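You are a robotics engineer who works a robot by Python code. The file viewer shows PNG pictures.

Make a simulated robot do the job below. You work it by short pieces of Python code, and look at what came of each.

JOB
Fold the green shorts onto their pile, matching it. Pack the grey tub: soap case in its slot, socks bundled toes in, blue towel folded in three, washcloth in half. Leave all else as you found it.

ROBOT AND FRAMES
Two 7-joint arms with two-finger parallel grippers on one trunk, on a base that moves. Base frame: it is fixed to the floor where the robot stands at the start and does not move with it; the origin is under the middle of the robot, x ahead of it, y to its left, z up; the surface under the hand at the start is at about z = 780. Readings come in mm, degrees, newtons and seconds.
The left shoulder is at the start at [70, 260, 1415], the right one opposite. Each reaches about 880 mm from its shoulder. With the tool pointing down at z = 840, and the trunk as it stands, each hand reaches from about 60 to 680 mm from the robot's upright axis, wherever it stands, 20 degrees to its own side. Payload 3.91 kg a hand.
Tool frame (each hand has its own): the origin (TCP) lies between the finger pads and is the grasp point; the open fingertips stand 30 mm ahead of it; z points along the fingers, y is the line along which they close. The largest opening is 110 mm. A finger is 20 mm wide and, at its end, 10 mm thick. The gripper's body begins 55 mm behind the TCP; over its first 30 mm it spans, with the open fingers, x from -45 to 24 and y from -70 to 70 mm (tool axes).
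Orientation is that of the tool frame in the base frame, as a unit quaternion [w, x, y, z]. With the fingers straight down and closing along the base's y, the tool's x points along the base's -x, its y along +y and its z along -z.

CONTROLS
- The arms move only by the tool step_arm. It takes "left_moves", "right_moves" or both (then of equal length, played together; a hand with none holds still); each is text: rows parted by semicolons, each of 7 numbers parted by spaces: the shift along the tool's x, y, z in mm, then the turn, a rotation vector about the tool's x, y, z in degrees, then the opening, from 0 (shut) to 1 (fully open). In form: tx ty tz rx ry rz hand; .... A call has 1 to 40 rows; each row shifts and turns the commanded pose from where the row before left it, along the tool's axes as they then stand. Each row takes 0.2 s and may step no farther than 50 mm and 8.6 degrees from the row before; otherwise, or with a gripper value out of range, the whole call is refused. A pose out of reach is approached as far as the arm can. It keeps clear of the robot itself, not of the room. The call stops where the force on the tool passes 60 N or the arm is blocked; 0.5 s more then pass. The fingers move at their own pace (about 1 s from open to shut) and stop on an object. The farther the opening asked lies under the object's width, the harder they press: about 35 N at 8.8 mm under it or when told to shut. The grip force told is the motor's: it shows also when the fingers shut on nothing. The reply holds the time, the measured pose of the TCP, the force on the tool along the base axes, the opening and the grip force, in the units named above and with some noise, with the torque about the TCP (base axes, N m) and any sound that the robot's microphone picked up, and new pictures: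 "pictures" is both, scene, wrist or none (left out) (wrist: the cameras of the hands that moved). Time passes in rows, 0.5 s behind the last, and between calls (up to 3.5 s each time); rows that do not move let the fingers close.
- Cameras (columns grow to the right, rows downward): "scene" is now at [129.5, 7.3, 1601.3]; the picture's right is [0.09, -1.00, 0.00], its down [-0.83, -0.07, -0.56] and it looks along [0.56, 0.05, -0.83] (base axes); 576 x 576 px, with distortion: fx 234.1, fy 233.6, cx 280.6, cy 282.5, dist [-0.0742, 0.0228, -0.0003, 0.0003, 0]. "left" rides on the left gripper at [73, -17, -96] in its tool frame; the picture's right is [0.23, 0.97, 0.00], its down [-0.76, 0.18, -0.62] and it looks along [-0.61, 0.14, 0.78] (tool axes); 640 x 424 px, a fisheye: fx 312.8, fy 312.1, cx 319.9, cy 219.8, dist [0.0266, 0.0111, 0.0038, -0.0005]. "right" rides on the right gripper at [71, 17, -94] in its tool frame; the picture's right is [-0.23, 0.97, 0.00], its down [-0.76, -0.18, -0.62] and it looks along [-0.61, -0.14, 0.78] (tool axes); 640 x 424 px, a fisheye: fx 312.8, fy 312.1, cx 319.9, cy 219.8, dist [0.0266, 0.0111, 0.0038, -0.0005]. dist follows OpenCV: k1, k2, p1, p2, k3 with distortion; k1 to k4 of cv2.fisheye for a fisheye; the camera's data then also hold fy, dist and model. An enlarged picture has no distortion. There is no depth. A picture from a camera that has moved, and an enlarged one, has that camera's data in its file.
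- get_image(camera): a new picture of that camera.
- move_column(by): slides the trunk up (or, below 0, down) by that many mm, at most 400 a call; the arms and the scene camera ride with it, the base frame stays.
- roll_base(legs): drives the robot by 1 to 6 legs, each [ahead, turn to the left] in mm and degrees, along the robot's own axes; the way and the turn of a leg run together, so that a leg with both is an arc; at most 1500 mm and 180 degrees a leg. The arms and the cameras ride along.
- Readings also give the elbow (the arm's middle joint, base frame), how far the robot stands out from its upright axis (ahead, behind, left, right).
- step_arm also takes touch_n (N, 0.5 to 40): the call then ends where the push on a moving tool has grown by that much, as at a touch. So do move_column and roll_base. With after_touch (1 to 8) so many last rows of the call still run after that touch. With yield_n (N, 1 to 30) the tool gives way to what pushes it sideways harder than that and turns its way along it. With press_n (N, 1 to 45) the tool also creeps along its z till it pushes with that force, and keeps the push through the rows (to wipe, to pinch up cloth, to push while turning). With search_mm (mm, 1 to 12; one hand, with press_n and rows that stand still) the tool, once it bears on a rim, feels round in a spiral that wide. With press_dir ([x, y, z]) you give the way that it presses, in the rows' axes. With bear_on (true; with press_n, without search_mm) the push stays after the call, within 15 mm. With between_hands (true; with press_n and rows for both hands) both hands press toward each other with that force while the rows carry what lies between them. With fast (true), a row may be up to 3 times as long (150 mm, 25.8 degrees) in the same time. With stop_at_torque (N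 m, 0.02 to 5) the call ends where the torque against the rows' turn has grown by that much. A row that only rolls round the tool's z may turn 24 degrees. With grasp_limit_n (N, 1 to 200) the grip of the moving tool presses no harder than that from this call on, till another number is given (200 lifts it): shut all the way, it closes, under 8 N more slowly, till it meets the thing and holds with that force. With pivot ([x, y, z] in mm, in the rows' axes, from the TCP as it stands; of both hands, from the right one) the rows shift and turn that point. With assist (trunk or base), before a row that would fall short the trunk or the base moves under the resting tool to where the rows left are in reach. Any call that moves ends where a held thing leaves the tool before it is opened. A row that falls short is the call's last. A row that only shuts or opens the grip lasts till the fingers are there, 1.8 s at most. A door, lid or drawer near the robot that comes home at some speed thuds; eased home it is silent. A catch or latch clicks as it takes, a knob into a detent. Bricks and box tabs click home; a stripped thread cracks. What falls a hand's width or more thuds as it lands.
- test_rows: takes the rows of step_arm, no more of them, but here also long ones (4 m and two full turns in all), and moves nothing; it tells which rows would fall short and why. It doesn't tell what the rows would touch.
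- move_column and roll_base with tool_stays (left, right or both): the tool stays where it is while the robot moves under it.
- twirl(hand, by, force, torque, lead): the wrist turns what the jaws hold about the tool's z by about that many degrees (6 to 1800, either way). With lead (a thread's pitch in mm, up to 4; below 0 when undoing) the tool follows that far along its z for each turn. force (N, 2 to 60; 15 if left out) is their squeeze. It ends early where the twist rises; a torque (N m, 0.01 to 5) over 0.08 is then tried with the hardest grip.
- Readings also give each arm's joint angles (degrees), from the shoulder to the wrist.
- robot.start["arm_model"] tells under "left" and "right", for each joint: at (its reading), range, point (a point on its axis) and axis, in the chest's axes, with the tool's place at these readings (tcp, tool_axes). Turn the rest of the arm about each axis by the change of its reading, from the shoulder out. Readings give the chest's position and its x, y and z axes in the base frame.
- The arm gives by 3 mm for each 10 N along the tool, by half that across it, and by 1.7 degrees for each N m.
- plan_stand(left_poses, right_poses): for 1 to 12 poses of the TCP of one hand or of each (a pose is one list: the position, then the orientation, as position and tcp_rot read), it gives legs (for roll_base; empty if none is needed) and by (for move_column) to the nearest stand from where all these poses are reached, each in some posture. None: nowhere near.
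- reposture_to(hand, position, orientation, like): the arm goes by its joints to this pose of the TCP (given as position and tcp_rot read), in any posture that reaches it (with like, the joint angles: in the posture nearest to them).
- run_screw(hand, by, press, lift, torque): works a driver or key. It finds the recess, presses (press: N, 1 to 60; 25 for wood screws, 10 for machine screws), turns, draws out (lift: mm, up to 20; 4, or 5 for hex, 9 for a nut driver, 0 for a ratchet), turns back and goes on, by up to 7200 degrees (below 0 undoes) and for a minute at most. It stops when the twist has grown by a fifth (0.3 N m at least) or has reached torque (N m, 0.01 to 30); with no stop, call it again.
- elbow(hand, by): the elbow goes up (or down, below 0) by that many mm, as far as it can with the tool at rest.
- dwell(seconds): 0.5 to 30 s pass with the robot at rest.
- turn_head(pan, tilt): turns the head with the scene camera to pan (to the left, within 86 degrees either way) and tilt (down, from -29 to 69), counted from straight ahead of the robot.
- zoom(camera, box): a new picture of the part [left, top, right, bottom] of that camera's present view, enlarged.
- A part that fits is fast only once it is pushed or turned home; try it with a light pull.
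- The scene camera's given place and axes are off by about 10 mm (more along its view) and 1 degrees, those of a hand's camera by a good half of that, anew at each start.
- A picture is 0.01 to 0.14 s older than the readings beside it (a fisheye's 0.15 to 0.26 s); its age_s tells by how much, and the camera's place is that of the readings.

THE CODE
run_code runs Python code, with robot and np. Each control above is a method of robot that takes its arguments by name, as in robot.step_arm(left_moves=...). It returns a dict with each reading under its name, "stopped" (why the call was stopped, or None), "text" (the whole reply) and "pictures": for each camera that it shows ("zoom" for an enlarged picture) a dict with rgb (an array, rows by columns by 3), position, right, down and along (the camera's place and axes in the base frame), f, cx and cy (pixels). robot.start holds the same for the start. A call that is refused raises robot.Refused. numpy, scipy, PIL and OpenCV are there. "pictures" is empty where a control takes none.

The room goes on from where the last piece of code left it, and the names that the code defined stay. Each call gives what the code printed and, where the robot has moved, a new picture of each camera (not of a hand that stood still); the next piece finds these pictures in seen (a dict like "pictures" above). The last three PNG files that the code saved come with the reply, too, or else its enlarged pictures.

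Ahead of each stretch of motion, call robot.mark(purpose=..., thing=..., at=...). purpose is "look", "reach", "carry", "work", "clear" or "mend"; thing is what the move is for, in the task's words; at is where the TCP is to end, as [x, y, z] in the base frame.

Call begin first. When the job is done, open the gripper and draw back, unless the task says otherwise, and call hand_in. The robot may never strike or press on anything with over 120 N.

Request:
begin()

```text
The code runs in /workdir/runs/start0.
clock: 0.0
left_position: [551.8, 349.0, 1002.0]
left_tcp_rot: [-0.001, -0.003, 1.0, 0.0]
left_ft_force: [0.0, 0.0, 0.0]
left_moment: [0.0, 0.0, 0.0]
left_opening: 110.0
left_gripper_force: 0.2
left_joint angles: [78.7, 39.6, -100.7, 79.9, -70.9, -5.4, 130.6]
left_elbow: [374.0, 478.0, 1348.0]
right_position: [496.9, -171.7, 904.7]
right_tcp_rot: [0.0, 0.0, 1.0, 0.0]
right_ft_force: [0.0, 0.0, 0.0]
right_moment: [0.0, 0.0, 0.0]
right_opening: 110.0
right_gripper_force: 0.0
right_joint angles: [14.8, -2.1, -14.0, 87.7, 6.9, -102.7, 7.4]
right_elbow: [196.0, -239.0, 1057.0]
trunk travel left (down, up): [-925.0, 15.0]
robot x, y, heading: [-1.9, -1.8, 0.0]
stands out: [610.0, 280.0, 550.0, 320.0]
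chest position: [0.2, 0.2, 1415.0]
chest axes: [[1.0, 0.0, -0.0002], [0.0, 1.0, -0.0001], [0.0002, 0.0001, 1.0]]
head pan, tilt: [5.1, 56.0]
at 0 s; pictures: scene, right, left
```

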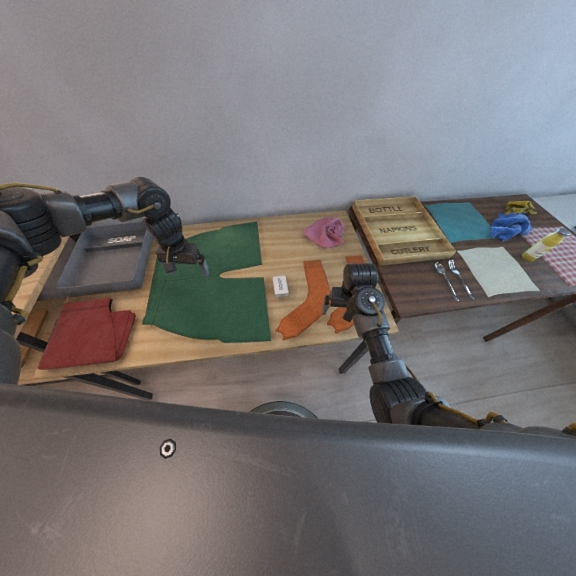

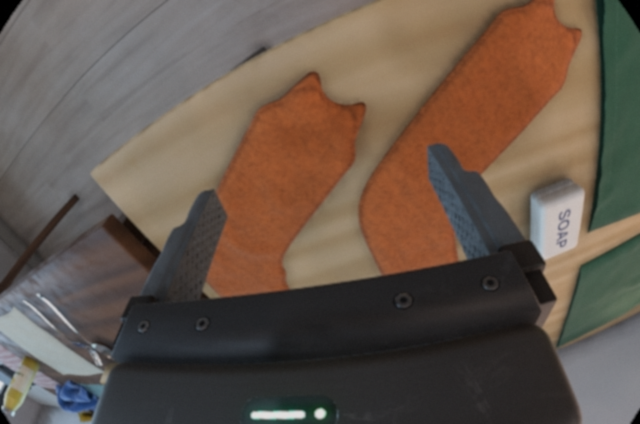

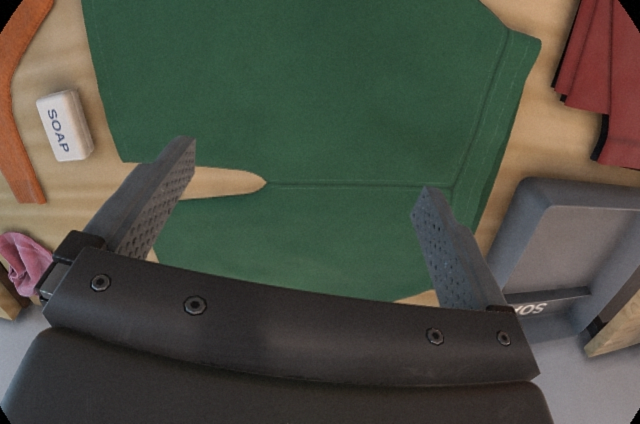

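```python
import numpy as np, cv2
from PIL import Image
print(robot.start.keys())
for k,v in robot.start['pictures'].items():
    print(k,{a:(b if a!='rgb' else b.shape) for a,b in v.items()})
print(robot.start['arm_model'])
def sv(p,n):
    Image.fromarray(p['rgb'] if isinstance(p,dict) else p).save(n)
z1=robot.zoom(camera='scene',box=[0,190,200,390]); sv(z1['pictures']['zoom'],'z1.png')
z2=robot.zoom(camera='scene',box=[190,180,410,400]); sv(z2['pictures']['zoom'],'z2.png')
z3=robot.zoom(camera='scene',box=[376,160,576,360]); sv(z3['pictures']['zoom'],'z3.png')
print({a:(b if a!='rgb' else b.shape) for a,b in z1['pictures']['zoom'].items()})
```

```text
dict_keys(['stopped', 'text', 'clock', 'left_position', 'left_tcp_rot', 'left_ft_force', 'left_moment', 'left_opening', 'left_gripper_force', 'left_joint angles', 'left_elbow', 'right_position', 'right_tcp_rot', 'right_ft_force', 'right_moment', 'right_opening', 'right_gripper_force', 'right_joint angles', 'right_elbow', 'trunk travel left (down, up)', 'robot x, y, heading', 'stands out', 'chest position', 'chest axes', 'head pan, tilt', 'pictures', 'arm_model'])
scene {'position': array([ 129.5,    7.3, 1601.3]), 'right': array([ 8.93e-02, -9.96e-01,  1.00e-04]), 'down': array([-0.8255, -0.0741, -0.5595]), 'along': array([ 0.5573,  0.0499, -0.8288]), 'f': 234.1, 'cx': 280.6, 'cy': 282.5, 'fy': 233.6, 'dist': array([-0.0742,  0.0228, -0.0003,  0.0003,  0.    ]), 'model': 'radial', 'age_s': 0.043, 'rgb': (576, 576, 3)}
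right {'position': array([ 426.5, -154.5,  997.7]), 'right': array([2.291e-01, 9.734e-01, 1.000e-04]), 'down': array([ 0.7619, -0.1793,  0.6223]), 'along': array([ 0.6058, -0.1426, -0.7827]), 'f': 312.8, 'cx': 319.9, 'cy': 219.8, 'fy': 312.1, 'dist': array([ 0.0266,  0.0111,  0.0038, -0.0005]), 'model': 'fisheye', 'age_s': 0.188, 'rgb': (424, 640, 3)}
left {'position': array([ 480.3,  331.8, 1098.5]), 'right': array([-0.2323,  0.9727,  0.0014]), 'down': array([0.762 , 0.1811, 0.6218]), 'along': array([ 0.6045,  0.1455, -0.7832]), 'f': 312.8, 'cx': 319.9, 'cy': 219.8, 'fy': 312.1, 'dist': array([ 0.0266,  0.0111,  0.0038, -0.0005]), 'model': 'fisheye', 'age_s': 0.181, 'rgb': (424, 640, 3)}
{'left': {'at': [78.66, 39.59, -100.69, 79.85, -70.85, -5.44, 130.55], 'range': [[-66.0, 170.0], [-23.0, 147.0], [-147.0, 147.0], [2.0, 144.0], [-84.0, 84.0], [-115.0, 115.0], [-172.0, 172.0]], 'point': [[69.8, 187.6, 0.1], [69.8, 260.0, 0.1], [155.5, 332.3, -17.1], [373.6, 477.7, -66.6], [556.3, 354.3, -145.4], [551.5, 348.7, -222.6], [551.5, 348.7, -277.6]], 'axis': [[0.0, -1.0, -0.0001], [0.1965, -0.0001, 0.9805], [-0.7556, -0.6373, 0.1513], [-0.309, 0.1431, -0.9402], [-0.642, -0.7608, 0.0952], [-0.7642, 0.645, 0.0005], [0.0006, 0.0, 1.0]], 'slides': [False, False, False, False, False, False, False], 'tcp': [551.4, 348.7, -412.6], 'tool_axes': [[-1.0, -0.0068, 0.0006], [-0.0068, 1.0, 0.0], [-0.0006, 0.0, -1.0]]}, 'right': {'at': [14.81, -2.13, -13.99, 87.73, 6.88, -102.7, 7.38], 'range': [[-66.0, 170.0], [-23.0, 147.0], [-147.0, 147.0], [2.0, 144.0], [-84.0, 84.0], [-115.0, 115.0], [-172.0, 172.0]], 'point': [[69.8, -188.0, 0.1], [69.8, -260.3, 0.1], [98.8, -256.1, -109.6], [195.5, -238.7, -357.5], [421.6, -181.5, -337.1], [496.6, -171.8, -320.1], [496.6, -171.8, -375.1]], 'axis': [[0.0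, -1.0, -0.0001], [-0.9668, 0.0, -0.2557], [0.2555, 0.0373, -0.9661], [0.243, -0.9697, 0.0269], [0.2182, 0.0276, -0.9755], [0.128, -0.9918, 0.0005], [0.0002, -0.0005, -1.0]], 'slides': [False, False, False, False, False, False, False], 'tcp': [496.6, -171.9, -510.1], 'tool_axes': [[-1.0, 0.0005, -0.0002], [0.0005, 1.0, -0.0005], [0.0002, -0.0005, -1.0]]}}
{'position': array([ 129.5,    7.3, 1601.3]), 'right': array([ 8.93e-02, -9.96e-01,  1.00e-04]), 'down': array([-0.8255, -0.0741, -0.5595]), 'along': array([ 0.5573,  0.0499, -0.8288]), 'f': 619.5, 'cx': 791.2, 'cy': 266.5, 'age_s': 0.043, 'rgb': (576, 576, 3)}
at 0 s; pictures: z1.png, z2.png, z3.png
```

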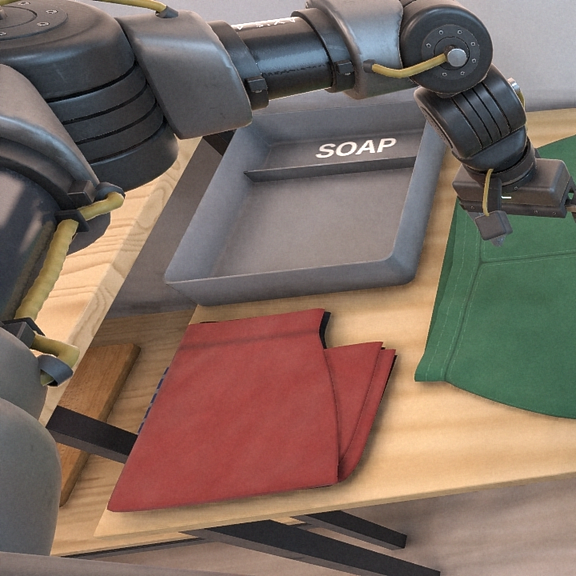

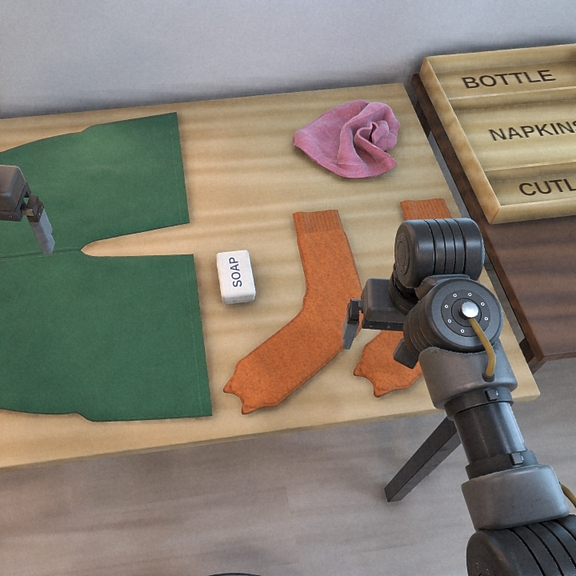

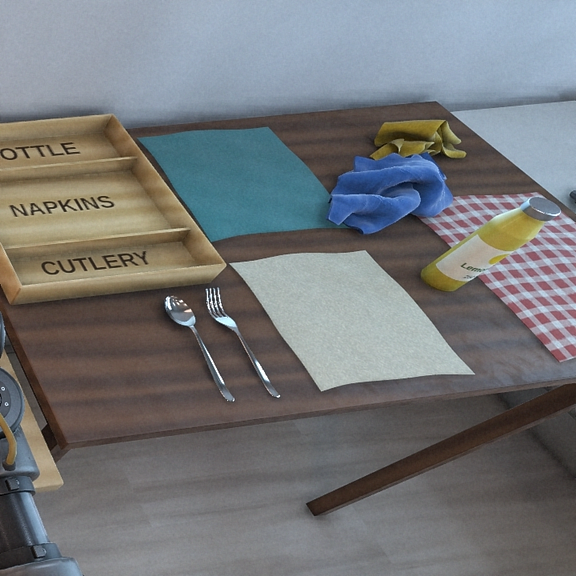

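```python
robot.mark(purpose='look',thing='grey tub, pile and blue towel',at=[551.8,349,1002])
r=robot.turn_head(pan=55,tilt=45)
print(r['text'])
S_left=r['pictures']['scene']
im=Image.fromarray(S_left['rgb']).resize((1152,1152),Image.LANCZOS); im.save('a.png')
```

```text
clock: 1.6
left_position: [551.8, 349.0, 1002.0]
left_tcp_rot: [-0.001, -0.003, 1.0, 0.0]
left_ft_force: [0.0, -0.1, 0.1]
left_moment: [0.02, 0.0, 0.0]
left_opening: 110.0
left_gripper_force: 0.1
left_joint angles: [78.7, 39.6, -100.7, 79.9, -70.9, -5.4, 130.6]
left_elbow: [374.0, 478.0, 1348.0]
right_position: [496.9, -171.7, 904.7]
right_tcp_rot: [0.0, 0.0, 1.0, 0.0]
right_ft_force: [-0.1, -0.2, 0.1]
right_moment: [0.03, -0.01, 0.0]
right_opening: 110.0
right_gripper_force: 0.1
right_joint angles: [14.8, -2.1, -14.0, 87.7, 6.9, -102.7, 7.4]
right_elbow: [196.0, -239.0, 1057.0]
trunk travel left (down, up): [-925.0, 15.0]
robot x, y, heading: [-1.9, -1.8, 0.0]
stands out: [610.0, 280.0, 550.0, 320.0]
chest position: [0.3, 0.2, 1415.0]
chest axes: [[1.0, 0.0, -0.0002], [0.0, 1.0, -0.0001], [0.0002, 0.0001, 1.0]]
head pan, tilt: [55.0, 45.0]
at 2 s; pictures: scene, a.png
```

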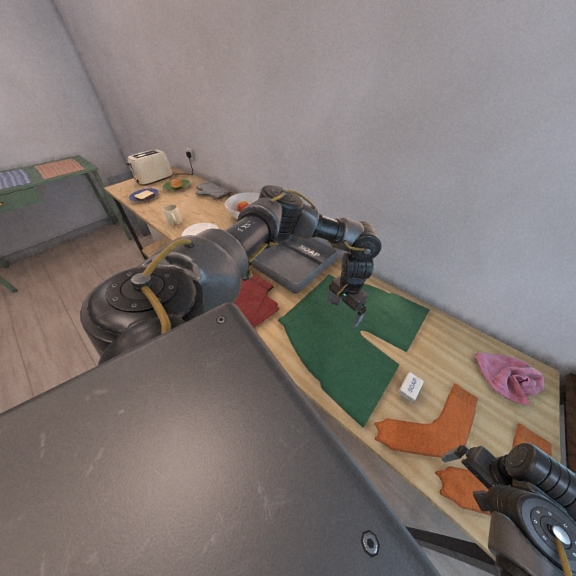

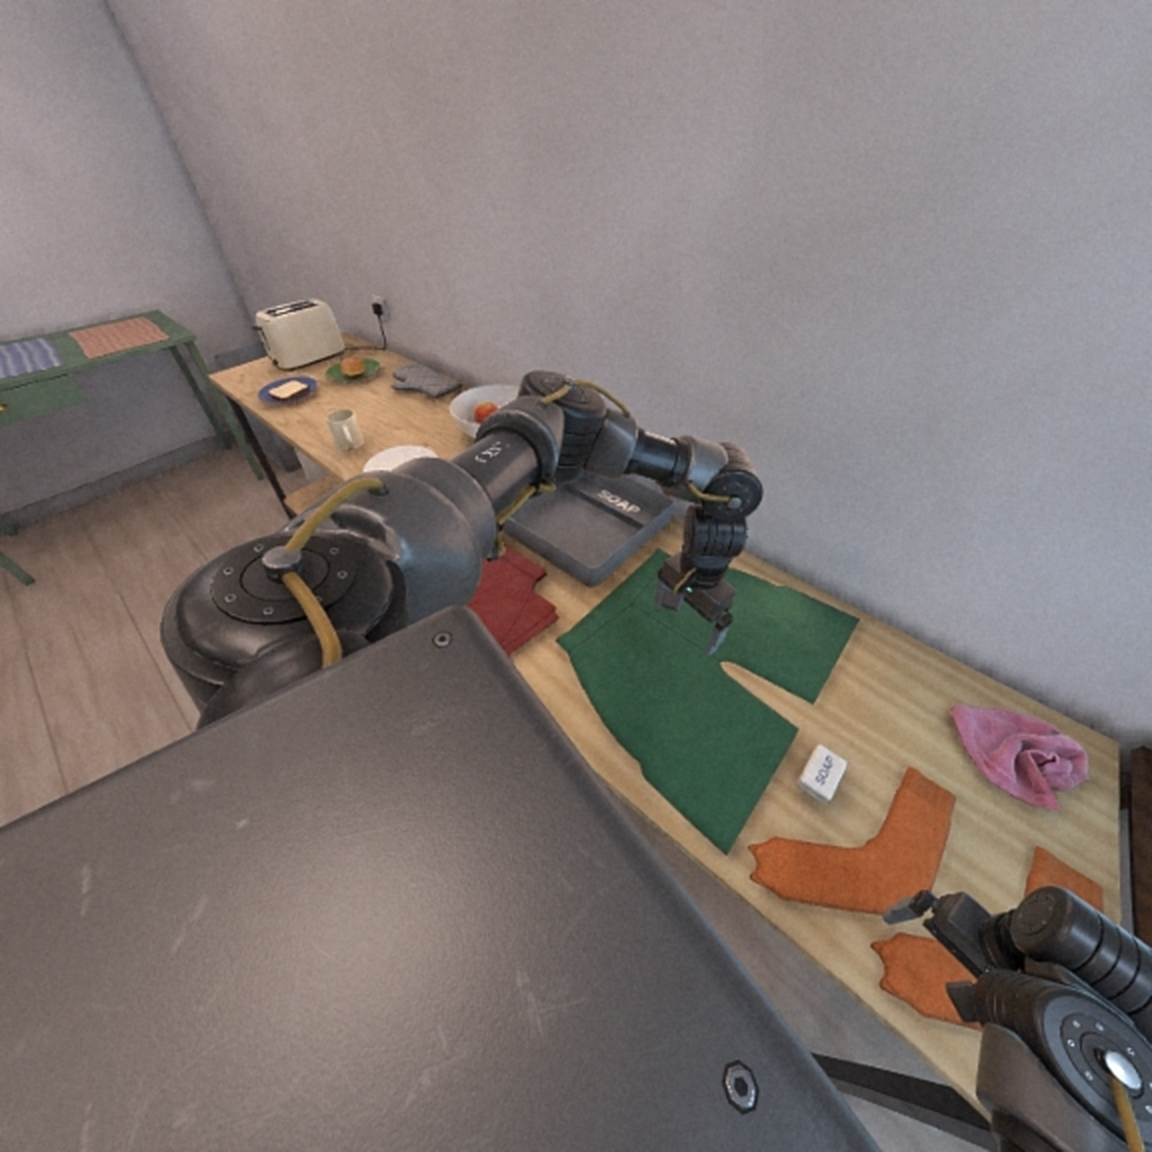

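```python
z=robot.zoom(camera='scene',box=[0,130,130,260]); sv(z['pictures']['zoom'],'z1.png')
z=robot.zoom(camera='scene',box=[225,220,365,360]); sv(z['pictures']['zoom'],'z2.png'); Z_tubL=z['pictures']['zoom']
z=robot.zoom(camera='scene',box=[460,330,560,430]); sv(z['pictures']['zoom'],'z3.png'); Z_pinkL=z['pictures']['zoom']
```

```text
at 2 s; pictures: z1.png, z2.png, z3.png
```

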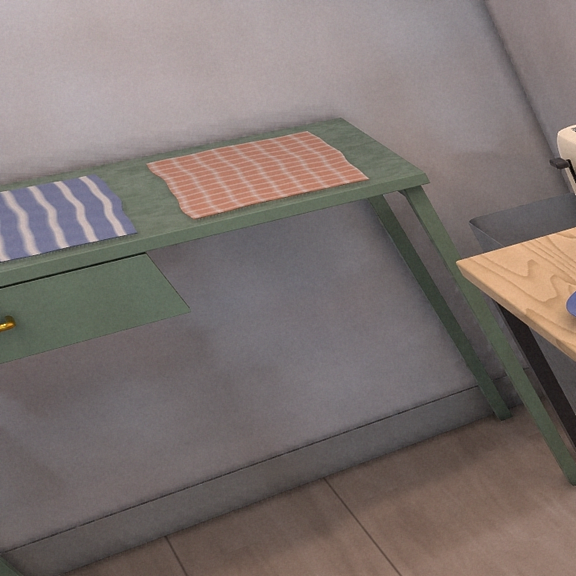

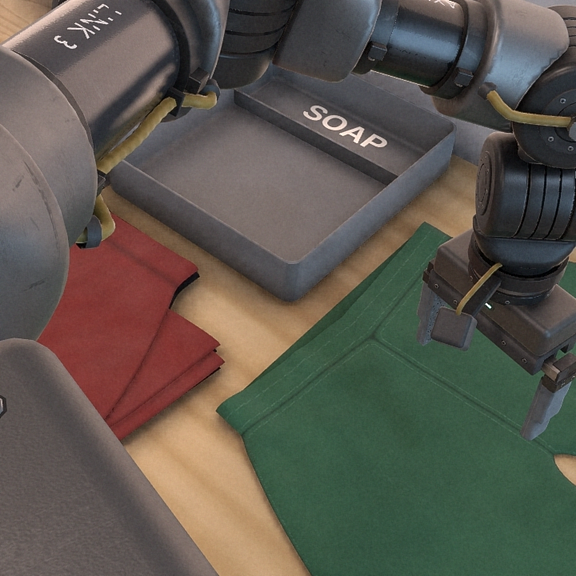

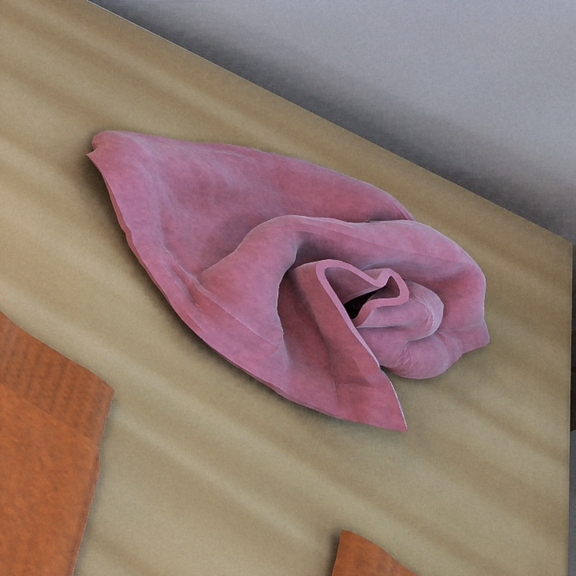

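```python
robot.mark(purpose='look',thing='blue towel and washcloth',at=[496.9,-171.7,904.7])
r=robot.turn_head(pan=-50,tilt=42)
S_right=r['pictures']['scene']
im=Image.fromarray(S_right['rgb']).resize((1152,1152),Image.LANCZOS); im.save('a.png')
```

```text
at 4 s; pictures: scene, a.png
```

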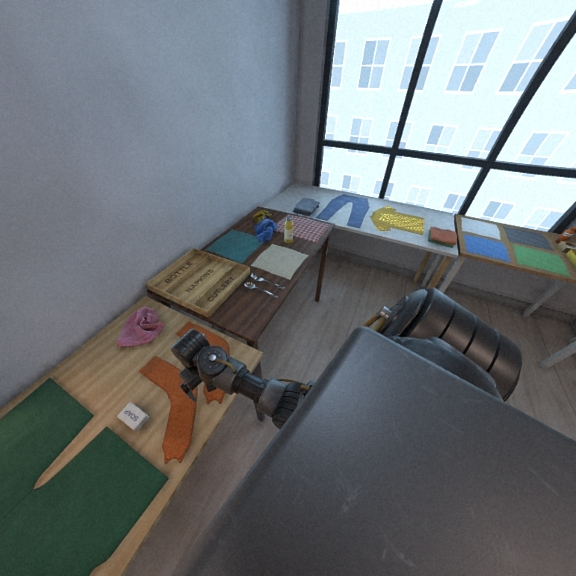

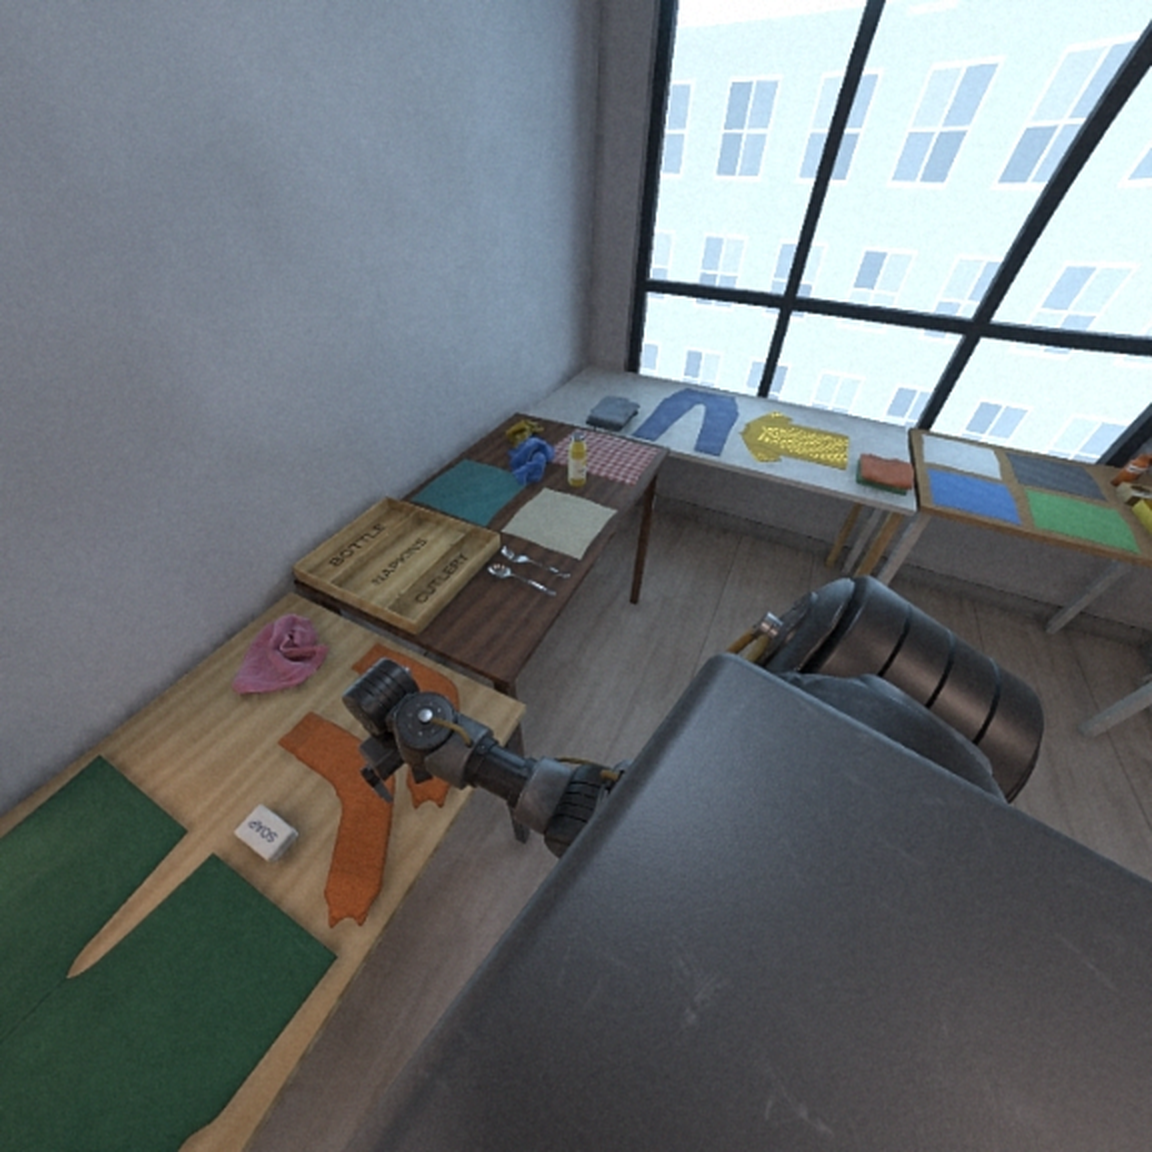

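```python
z=robot.zoom(camera='scene',box=[225,185,321,281]); sv(z['pictures']['zoom'],'z1.png'); Z_blueR=z['pictures']['zoom']
z=robot.zoom(camera='scene',box=[440,180,576,316]); sv(z['pictures']['zoom'],'z2.png')
z=robot.zoom(camera='scene',box=[100,280,196,376]); sv(z['pictures']['zoom'],'z3.png'); Z_pinkR=z['pictures']['zoom']
```

```text
at 4 s; pictures: z1.png, z2.png, z3.png
```

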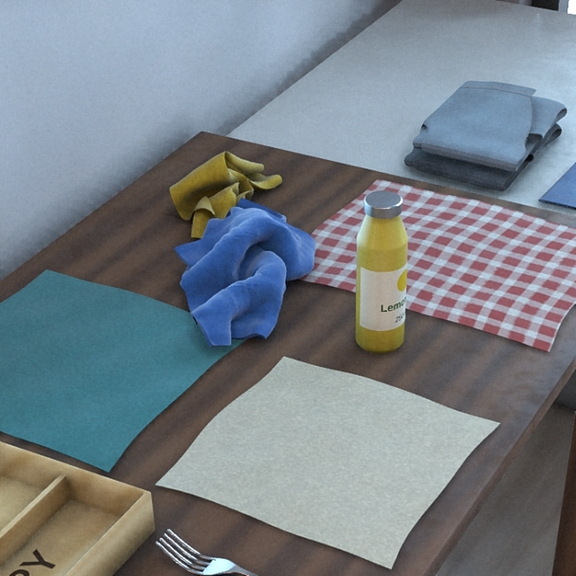

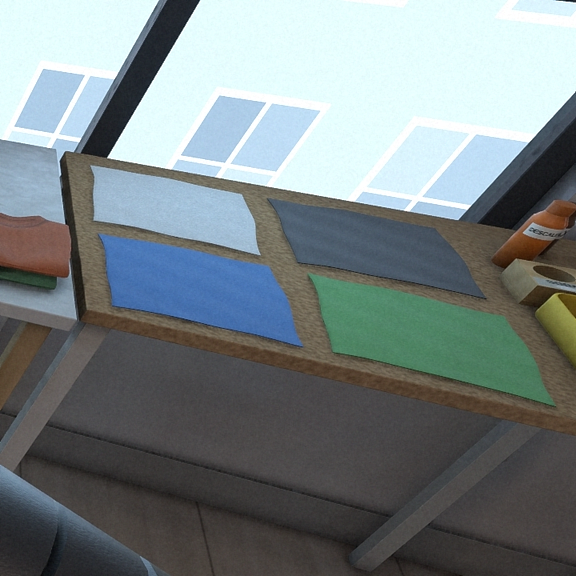

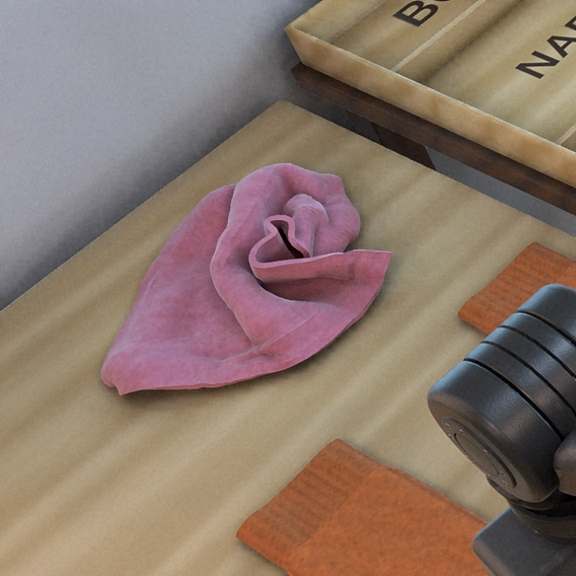

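```python
z=robot.zoom(camera='scene',box=[245,203,287,245]); sv(z['pictures']['zoom'],'z1.png'); Z_blueR2=z['pictures']['zoom']
z=robot.zoom(camera='scene',box=[455,220,525,290]); sv(z['pictures']['zoom'],'z2.png')

def rays(p,uv):
    uv=np.atleast_2d(np.array(uv,float))
    fx=p['f']; fy=p.get('fy',fx)
    K=np.array([[fx,0,p['cx']],[0,fy,p['cy']],[0,0,1]])
    m=p.get('model')
    if m=='fisheye':
        xd=(uv[:,0]-p['cx'])/fx; yd=(uv[:,1]-p['cy'])/fy
        td=np.hypot(xd,yd); t=td.copy(); k=p['dist']
        for _ in range(20):
            t=td/(1+k[0]*t**2+k[1]*t**4+k[2]*t**6+k[3]*t**8)
        s=np.where(td>1e-9,np.sin(t)/np.maximum(td,1e-9),1)
        d=np.stack([xd*s,yd*s,np.cos(t)],1)
    elif m=='radial':
        n=cv2.undistortPointsIter(uv.reshape(-1,1,2),K,np.array(p['dist']),None,None,(3,50,1e-9)).reshape(-1,2)
        d=np.c_[n,np.ones(len(n))]
    else:
        d=np.c_[(uv[:,0]-p['cx'])/fx,(uv[:,1]-p['cy'])/fy,np.ones(len(uv))]
    R=np.stack([p['right'],p['down'],p['along']],1)
    d=d@R.T
    return d/np.linalg.norm(d,axis=1,keepdims=True)
def hit(p,uv,z=780):
    d=rays(p,uv); o=np.array(p['position'])
    t=(z-o[2])/d[:,2]
    return o+d*t[:,None]
def proj(p,P):
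    P=np.atleast_2d(np.array(P,float))
    R=np.stack([p['right'],p['down'],p['along']],1)
    c=(P-np.array(p['position']))@R
    fx=p['f']; fy=p.get('fy',fx); m=p.get('model')
    if m=='fisheye':
        r=np.hypot(c[:,0],c[:,1]); t=np.arctan2(r,c[:,2]); k=p['dist']
        td=t*(1+k[0]*t**2+k[1]*t**4+k[2]*t**6+k[3]*t**8)
        s=td/np.maximum(r,1e-9); x=c[:,0]*s; y=c[:,1]*s
    else:
        x=c[:,0]/np.maximum(c[:,2],1e-6); y=c[:,1]/np.maximum(c[:,2],1e-6)
        if m=='radial':
            k=p['dist']; r2=x*x+y*y; f=1+k[0]*r2+k[1]*r2**2+k[4]*r2**3
            x,y=x*f+2*k[2]*x*y+k[3]*(r2+2*x*x), y*f+k[2]*(r2+2*y*y)+2*k[3]*x*y
    return np.stack([x*fx+p['cx'],y*fy+p['cy']],1)
def tri(obs):
    A=np.zeros((3,3)); b=np.zeros(3); L=[]
    for p,uv in obs:
        d=rays(p,uv)[0]; o=np.array(p['position']); M=np.eye(3)-np.outer(d,d); A+=M; b+=M@o; L.append((M,o))
    X=np.linalg.solve(A,b)
    return X.round(1),[round(float(np.linalg.norm(M@(X-o))),1) for M,o in L]
def ortho(p,x0,x1,y0,y1,z=780,s=1.0,grid=50,name=None):
    # top view: image up = +x, image left = +y
    H=int((x1-x0)*s); W=int((y1-y0)*s)
    xs=x1-(np.arange(H)+.5)/s; ys=y1-(np.arange(W)+.5)/s
    X,Y=np.meshgrid(xs,ys,indexing='ij')
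    uv=proj(p,np.stack([X.ravel(),Y.ravel(),np.full(X.size,z)],1)).astype(np.float32)
    im=cv2.remap(p['rgb'],uv[:,0].reshape(H,W),uv[:,1].reshape(H,W),cv2.INTER_CUBIC)
    im=np.ascontiguousarray(im)
    if grid:
        ov=im.copy()
        for x in np.arange(np.ceil(x0/grid)*grid,x1,grid):
            v=int((x1-x)*s); cv2.line(ov,(0,v),(W,v),(255,255,255),1)
        for y in np.arange(np.ceil(y0/grid)*grid,y1,grid):
            u=int((y1-y)*s); cv2.line(ov,(u,0),(u,H),(255,255,255),1)
        im=cv2.addWeighted(im,.75,ov,.25,0)
        for x in np.arange(np.ceil(x0/grid)*grid,x1,grid):
            v=int((x1-x)*s); cv2.putText(im,str(int(x)),(2,v-2),0,.4,(255,255,0),1)
        for y in np.arange(np.ceil(y0/grid)*grid,y1,grid):
            u=int((y1-y)*s); cv2.putText(im,str(int(y)),(u+1,11),0,.35,(255,255,0),1)
    if name: sv(im,name)
    return im
S0=robot.start['pictures']['scene']; L0=robot.start['pictures']['left']; R0=robot.start['pictures']['right']
ortho(S0,250,1100,-500,1100,s=0.9,name='o.png')
```

```text
at 4 s; pictures: z1.png, z2.png, o.png
```

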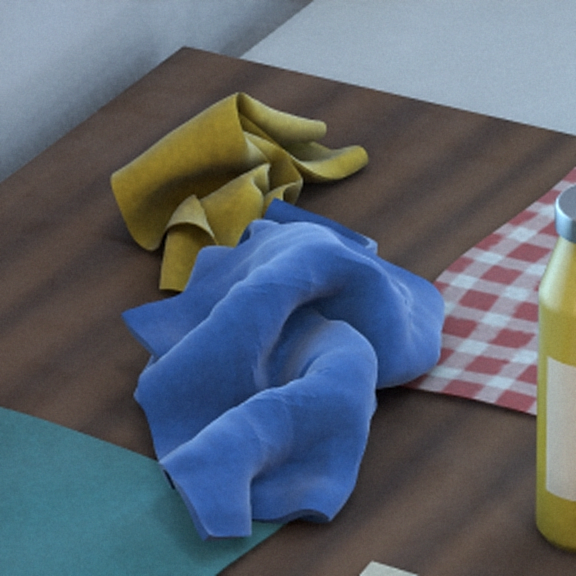

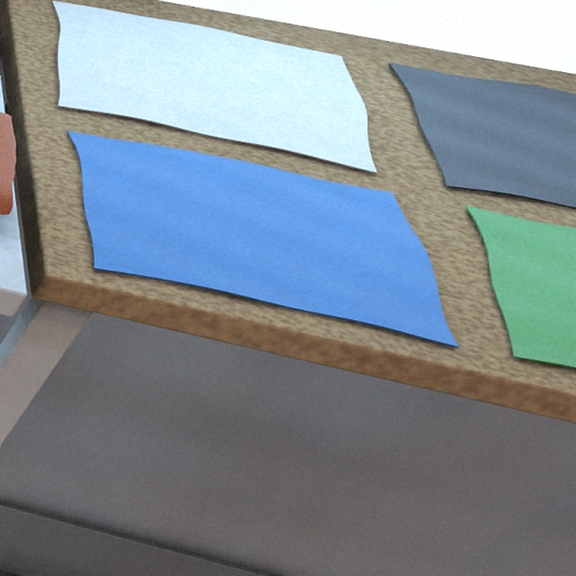

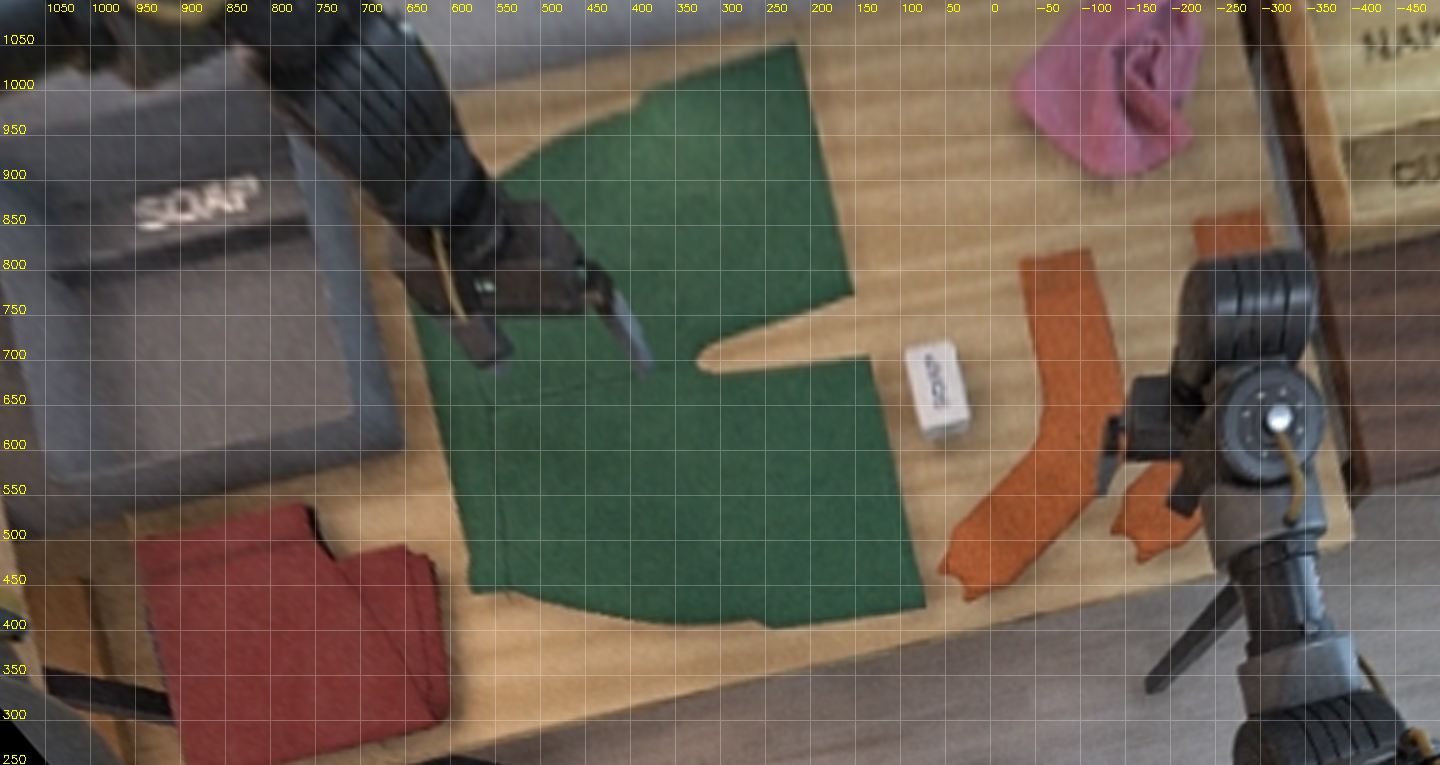

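```python
import time
def tiles(camera,box,step=96,size=110):
    out=[]
    l,t,r_,b=box
    W,H=(576,576) if camera=='scene' else (640,424)
    nx=max(1,int(np.ceil((r_-l-size)/step))+1); ny=max(1,int(np.ceil((b-t-size)/step))+1)
    for x in np.linspace(l,max(l,r_-size),nx):
        for y in np.linspace(t,max(t,b-size),ny):
            x=int(min(max(x,0),W-size)); y=int(min(max(y,0),H-size))
            out.append(robot.zoom(camera=camera,box=[x,y,x+size,y+size])['pictures']['zoom'])
    return out
TH=0.0
def Rz(a):
    a=np.radians(a); return np.array([[np.cos(a),-np.sin(a),0],[np.sin(a),np.cos(a),0],[0,0,1]])
def W(p): return np.array(p,float)@Rz(TH).T   # table frame -> base
def T(p): return np.array(p,float)@Rz(TH)     # base -> table frame
def top(ps,x0,x1,y0,y1,z=780,s=1.0,grid=50,name='o.png',marks=None,gain=1.0):
    if isinstance(ps,dict): ps=[ps]
    H=int((x1-x0)*s); Wd=int((y1-y0)*s)
    xs=x1-(np.arange(H)+.5)/s; ys=y1-(np.arange(Wd)+.5)/s
    X,Y=np.meshgrid(xs,ys,indexing='ij')
    P=W(np.stack([X.ravel(),Y.ravel(),np.full(X.size,z)],1))
    acc=np.zeros((H,Wd,3)); ws=np.zeros((H,Wd))
    for p in ps:
        uv=proj(p,P).astype(np.float32); h,w=p['rgb'].shape[:2]
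        u=uv[:,0].reshape(H,Wd); v=uv[:,1].reshape(H,Wd)
        wt=np.clip(np.minimum(np.minimum(u,w-1-u),np.minimum(v,h-1-v)),0,30)
        wt=wt*((P-p['position'])@p['along']>0).reshape(H,Wd)
        wt=wt*(p['f']/300.)**4
        if wt.max()<=0: continue
        acc+=cv2.remap(p['rgb'],u,v,cv2.INTER_LINEAR)*wt[...,None]; ws+=wt
    im=np.clip(gain*acc/np.maximum(ws,1e-9)[...,None],0,255).astype(np.uint8)
    raw=im.copy()
    if grid:
        ov=im.copy()
        for x in np.arange(np.ceil(x0/grid)*grid,x1,grid):
            v=int((x1-x)*s); cv2.line(ov,(0,v),(Wd,v),(255,255,255),1)
        for y in np.arange(np.ceil(y0/grid)*grid,y1,grid):
            u=int((y1-y)*s); cv2.line(ov,(u,0),(u,H),(255,255,255),1)
        im=cv2.addWeighted(im,.78,ov,.22,0)
        for x in np.arange(np.ceil(x0/grid)*grid,x1,grid):
            v=int((x1-x)*s); cv2.putText(im,str(int(x)),(2,v-2),0,.4,(255,255,0),1)
        for y in np.arange(np.ceil(y0/grid)*grid,y1,grid):
            u=int((y1-y)*s); cv2.putText(im,str(int(y)),(u+1,11),0,.35,(255,255,0),1)
    for m in (marks or []):
        cv2.circle(im,(int((y1-m[1])*s),int((x1-m[0])*s)),4,(255,0,255),-1)
    if name: sv(im,name)
    return raw
t0=time.time()
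TR=tiles('scene',[0,190,350,576])
print(len(TR),time.time()-t0)
top(TR,300,1500,-1700,500,s=0.65,grid=100);
```

```text
16 6.065961837768555
at 4 s; pictures: o.png
```

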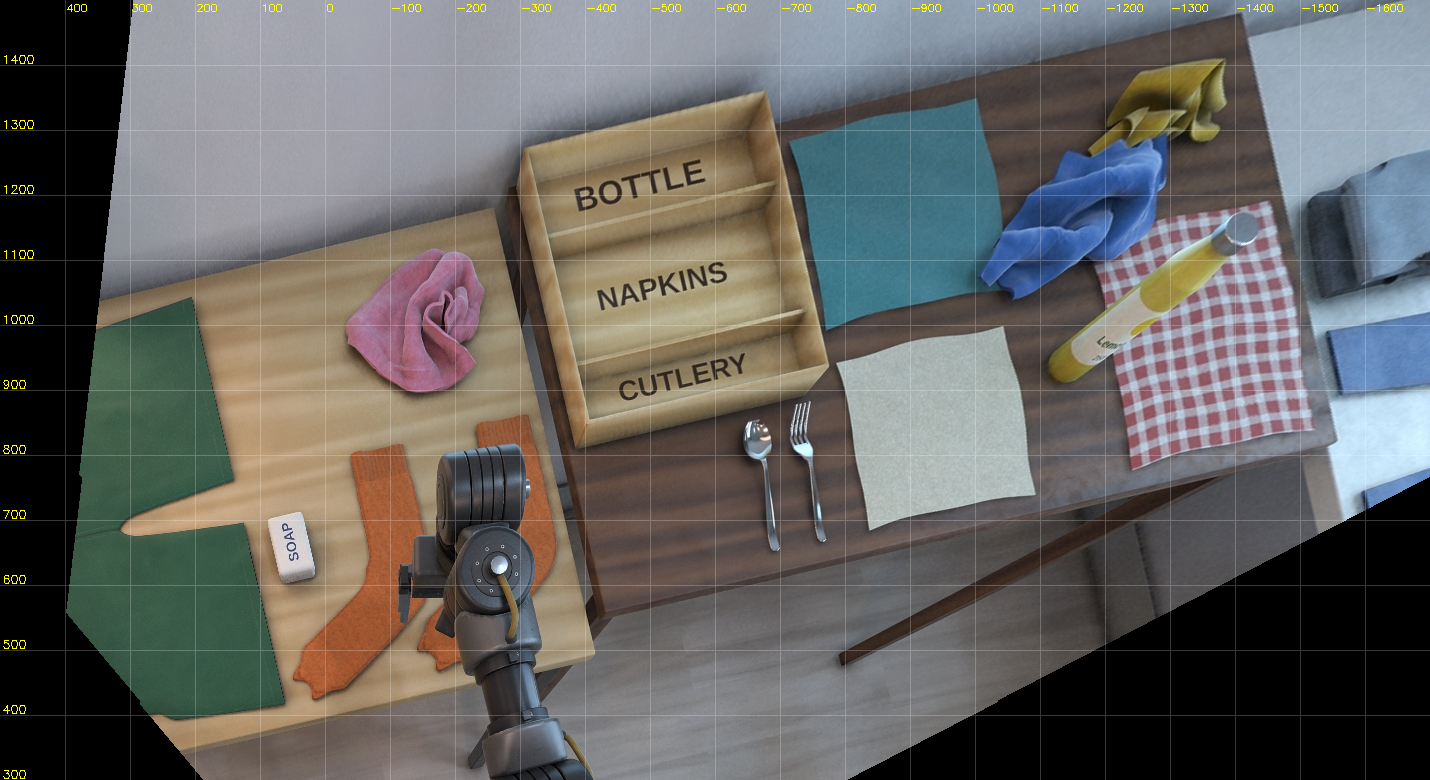

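```python
robot.mark(purpose='look',thing='green shorts and their pile',at=[551.8,349,1002])
r=robot.turn_head(pan=25,tilt=52)
S1=r['pictures']['scene']
T1=tiles('scene',[40,170,540,440])
TH=13.2
top(T1,300,1200,-600,1000,s=0.9,grid=50);
```

```text
at 6 s; pictures: scene, o.png
```

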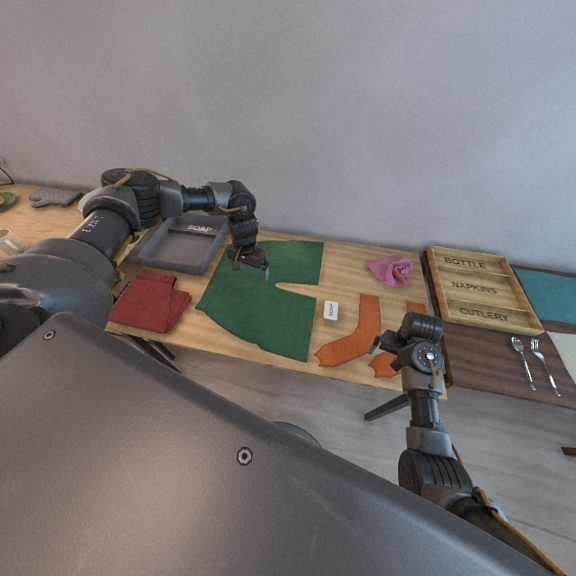

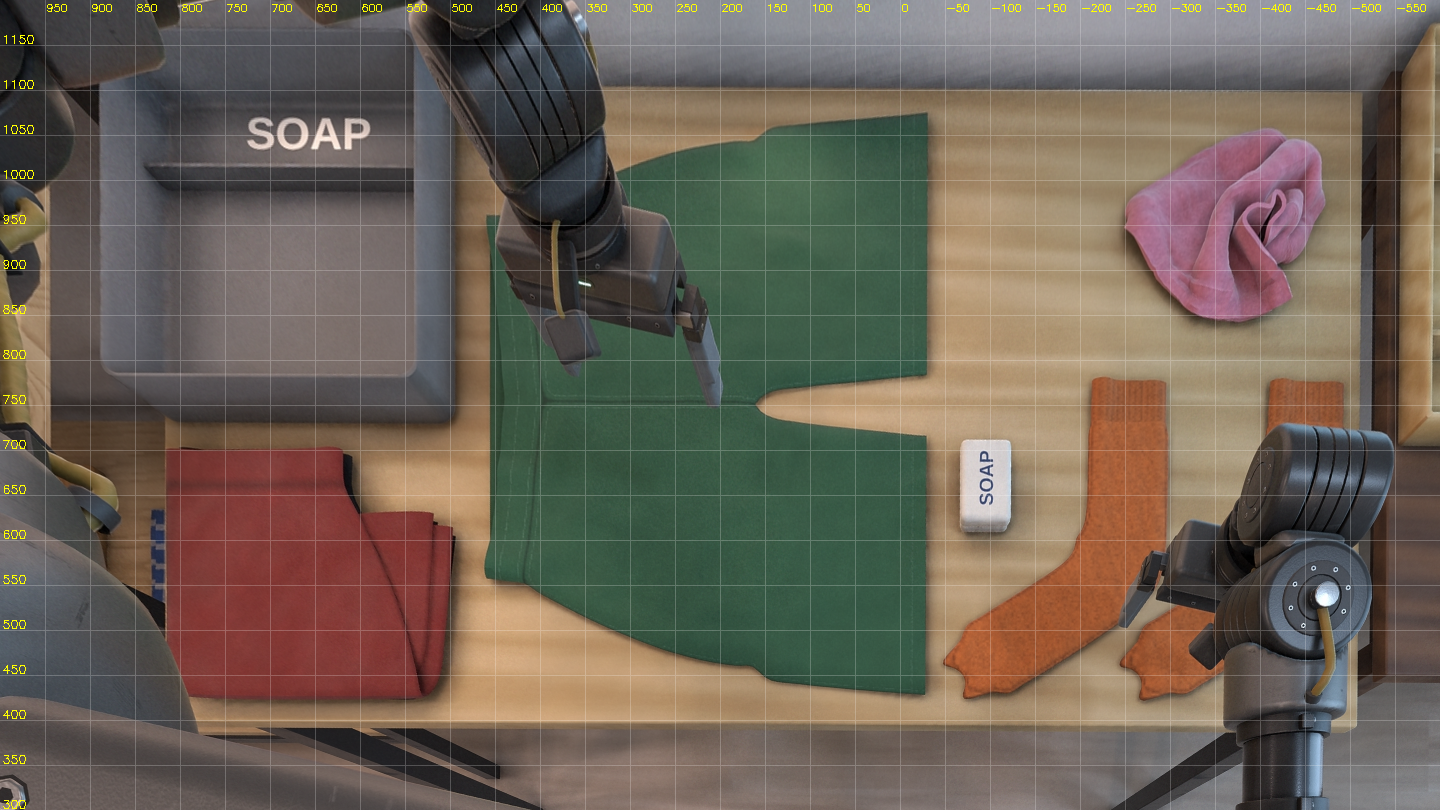

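```python
z=robot.zoom(camera='scene',box=[100,255,200,355]); sv(z['pictures']['zoom'],'z1.png'); Zp1=z['pictures']['zoom']
z=robot.zoom(camera='left',box=[520,0,640,180]); sv(z['pictures']['zoom'],'z2.png'); Zp2=z['pictures']['zoom']
z=robot.zoom(camera='left',box=[400,0,620,220]); sv(z['pictures']['zoom'],'z3.png'); Zp3=z['pictures']['zoom']
print(Zp2['rgb'].shape)
```

```text
(640, 640, 3)
at 6 s; pictures: z1.png, z2.png, z3.png
```

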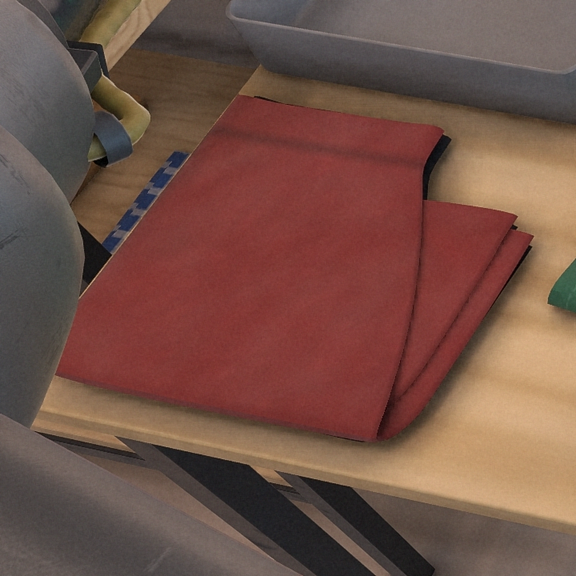

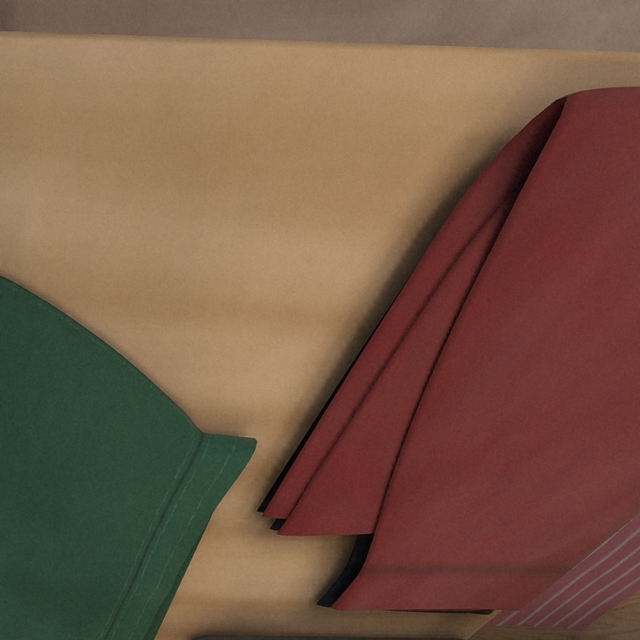

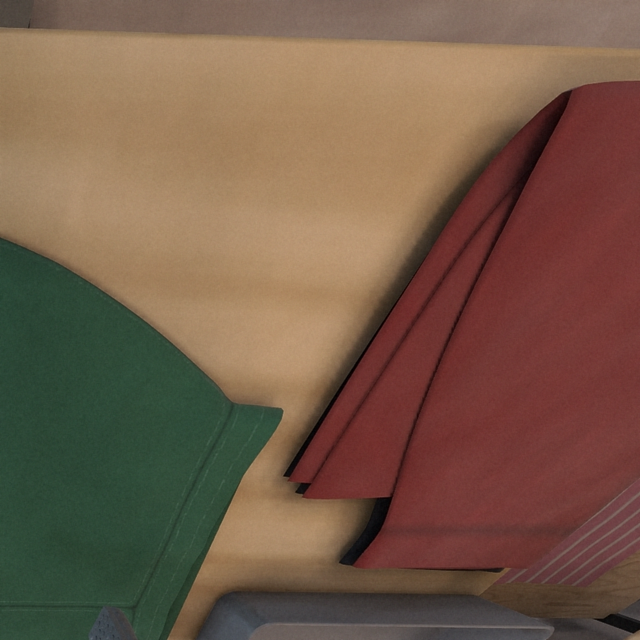

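```python
for n,a,b in [('waist',(443,129),(331,608)),('hem up',(518,214),(278,532)),('hem low',(533,234),(263,515)),('fold',(377,438),(566,97)),('green waist',(548,301),(257,438)),('black waist',(451,137),(318,604))]:
    X,e=tri([(Zp1,a),(Zp2,b)]); print(n,T(X).round(0),e)
top([L0],380,1100,-200,700,s=1.0,name='o1.png')
top([R0],380,900,-600,100,s=1.3,name='o2.png');
```

```text
waist [688. 608. 792.] [5.0, 5.0]
hem up [612. 499. 802.] [5.8, 5.8]
hem low [600. 481. 799.] [5.7, 5.7]
fold [417. 511. 804.] [3.8, 3.8]
green waist [547. 445. 798.] [4.5, 4.5]
black waist [688. 605. 781.] [5.2, 5.2]
at 6 s; pictures: o1.png, o2.png
```

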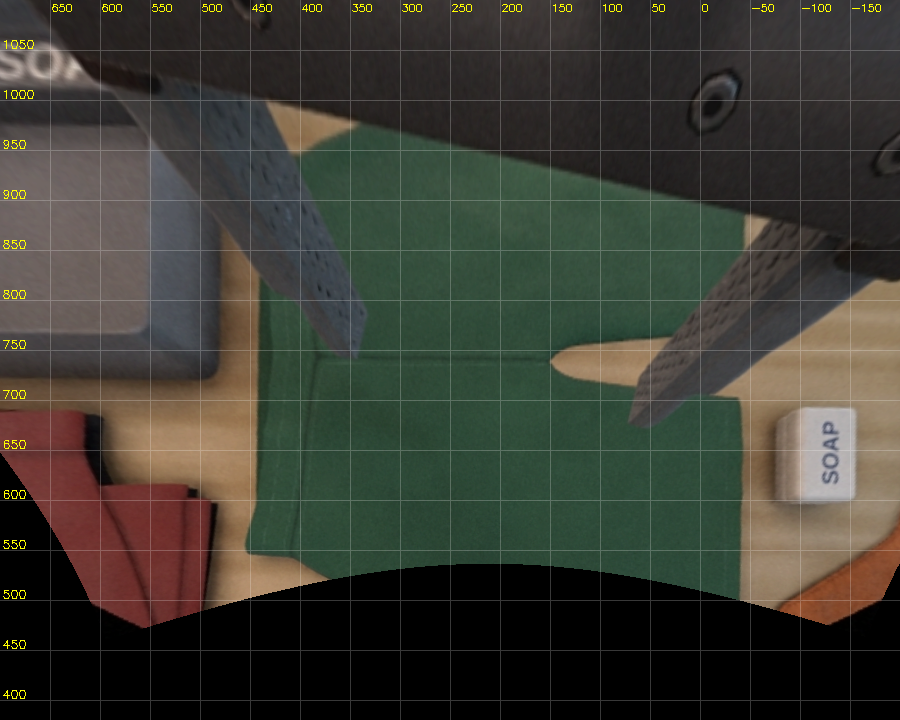

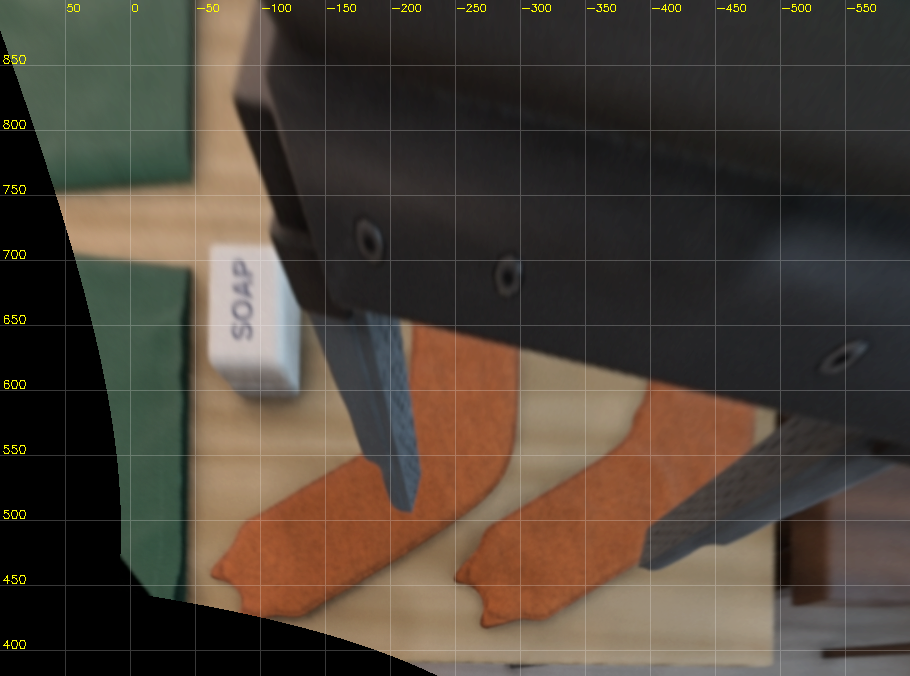

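```python
print('right foot',T(hit(S0,[(341,372)],0)).round(), 'left feet',T(hit(S0,[(153,397),(139,383)],0)).round(),'dark foot',T(hit(S0,[(485,339)],0)).round())
z=robot.zoom(camera='scene',box=[100,310,220,430]); sv(z['pictures']['zoom'],'z1.png')
z=robot.zoom(camera='scene',box=[250,350,450,550]); sv(z['pictures']['zoom'],'z2.png')
# chest
for nm,o in [('screwL',[(S0,(168,448)),(S1,(245,456)),(S_left,(370,543))]),('corner',[(S1,(62,313)),(S_left,(230,304))])]:
    print(nm,tri(o))
for z_ in (200,300,400): print(z_,hit(S0,[(283,402),(252,409),(316,418)],z_).round())
top([S0,S1],-100,1100,-1100,1300,z=0,s=0.55,grid=100);
```

```text
right foot [[ 430. -470.    0.]] left feet [[438. 755.   0.]
 [537. 861.   0.]] dark foot [[  485. -1601.     0.]]
screwL (array([ 121.9,   48.7, 1498.1]), [0.8, 0.3, 1.0])
corner (array([ 133.1,  179.3, 1494.2]), [0.3, 0.3])
200 [[ 289.    8.  200.]
 [ 239.  171.  200.]
 [ 226. -172.  200.]]
300 [[ 278.    8.  300.]
 [ 231.  160.  300.]
 [ 219. -159.  300.]]
400 [[ 266.    8.  400.]
 [ 223.  148.  400.]
 [ 212. -146.  400.]]
at 6 s; pictures: z1.png, z2.png, o.png
```

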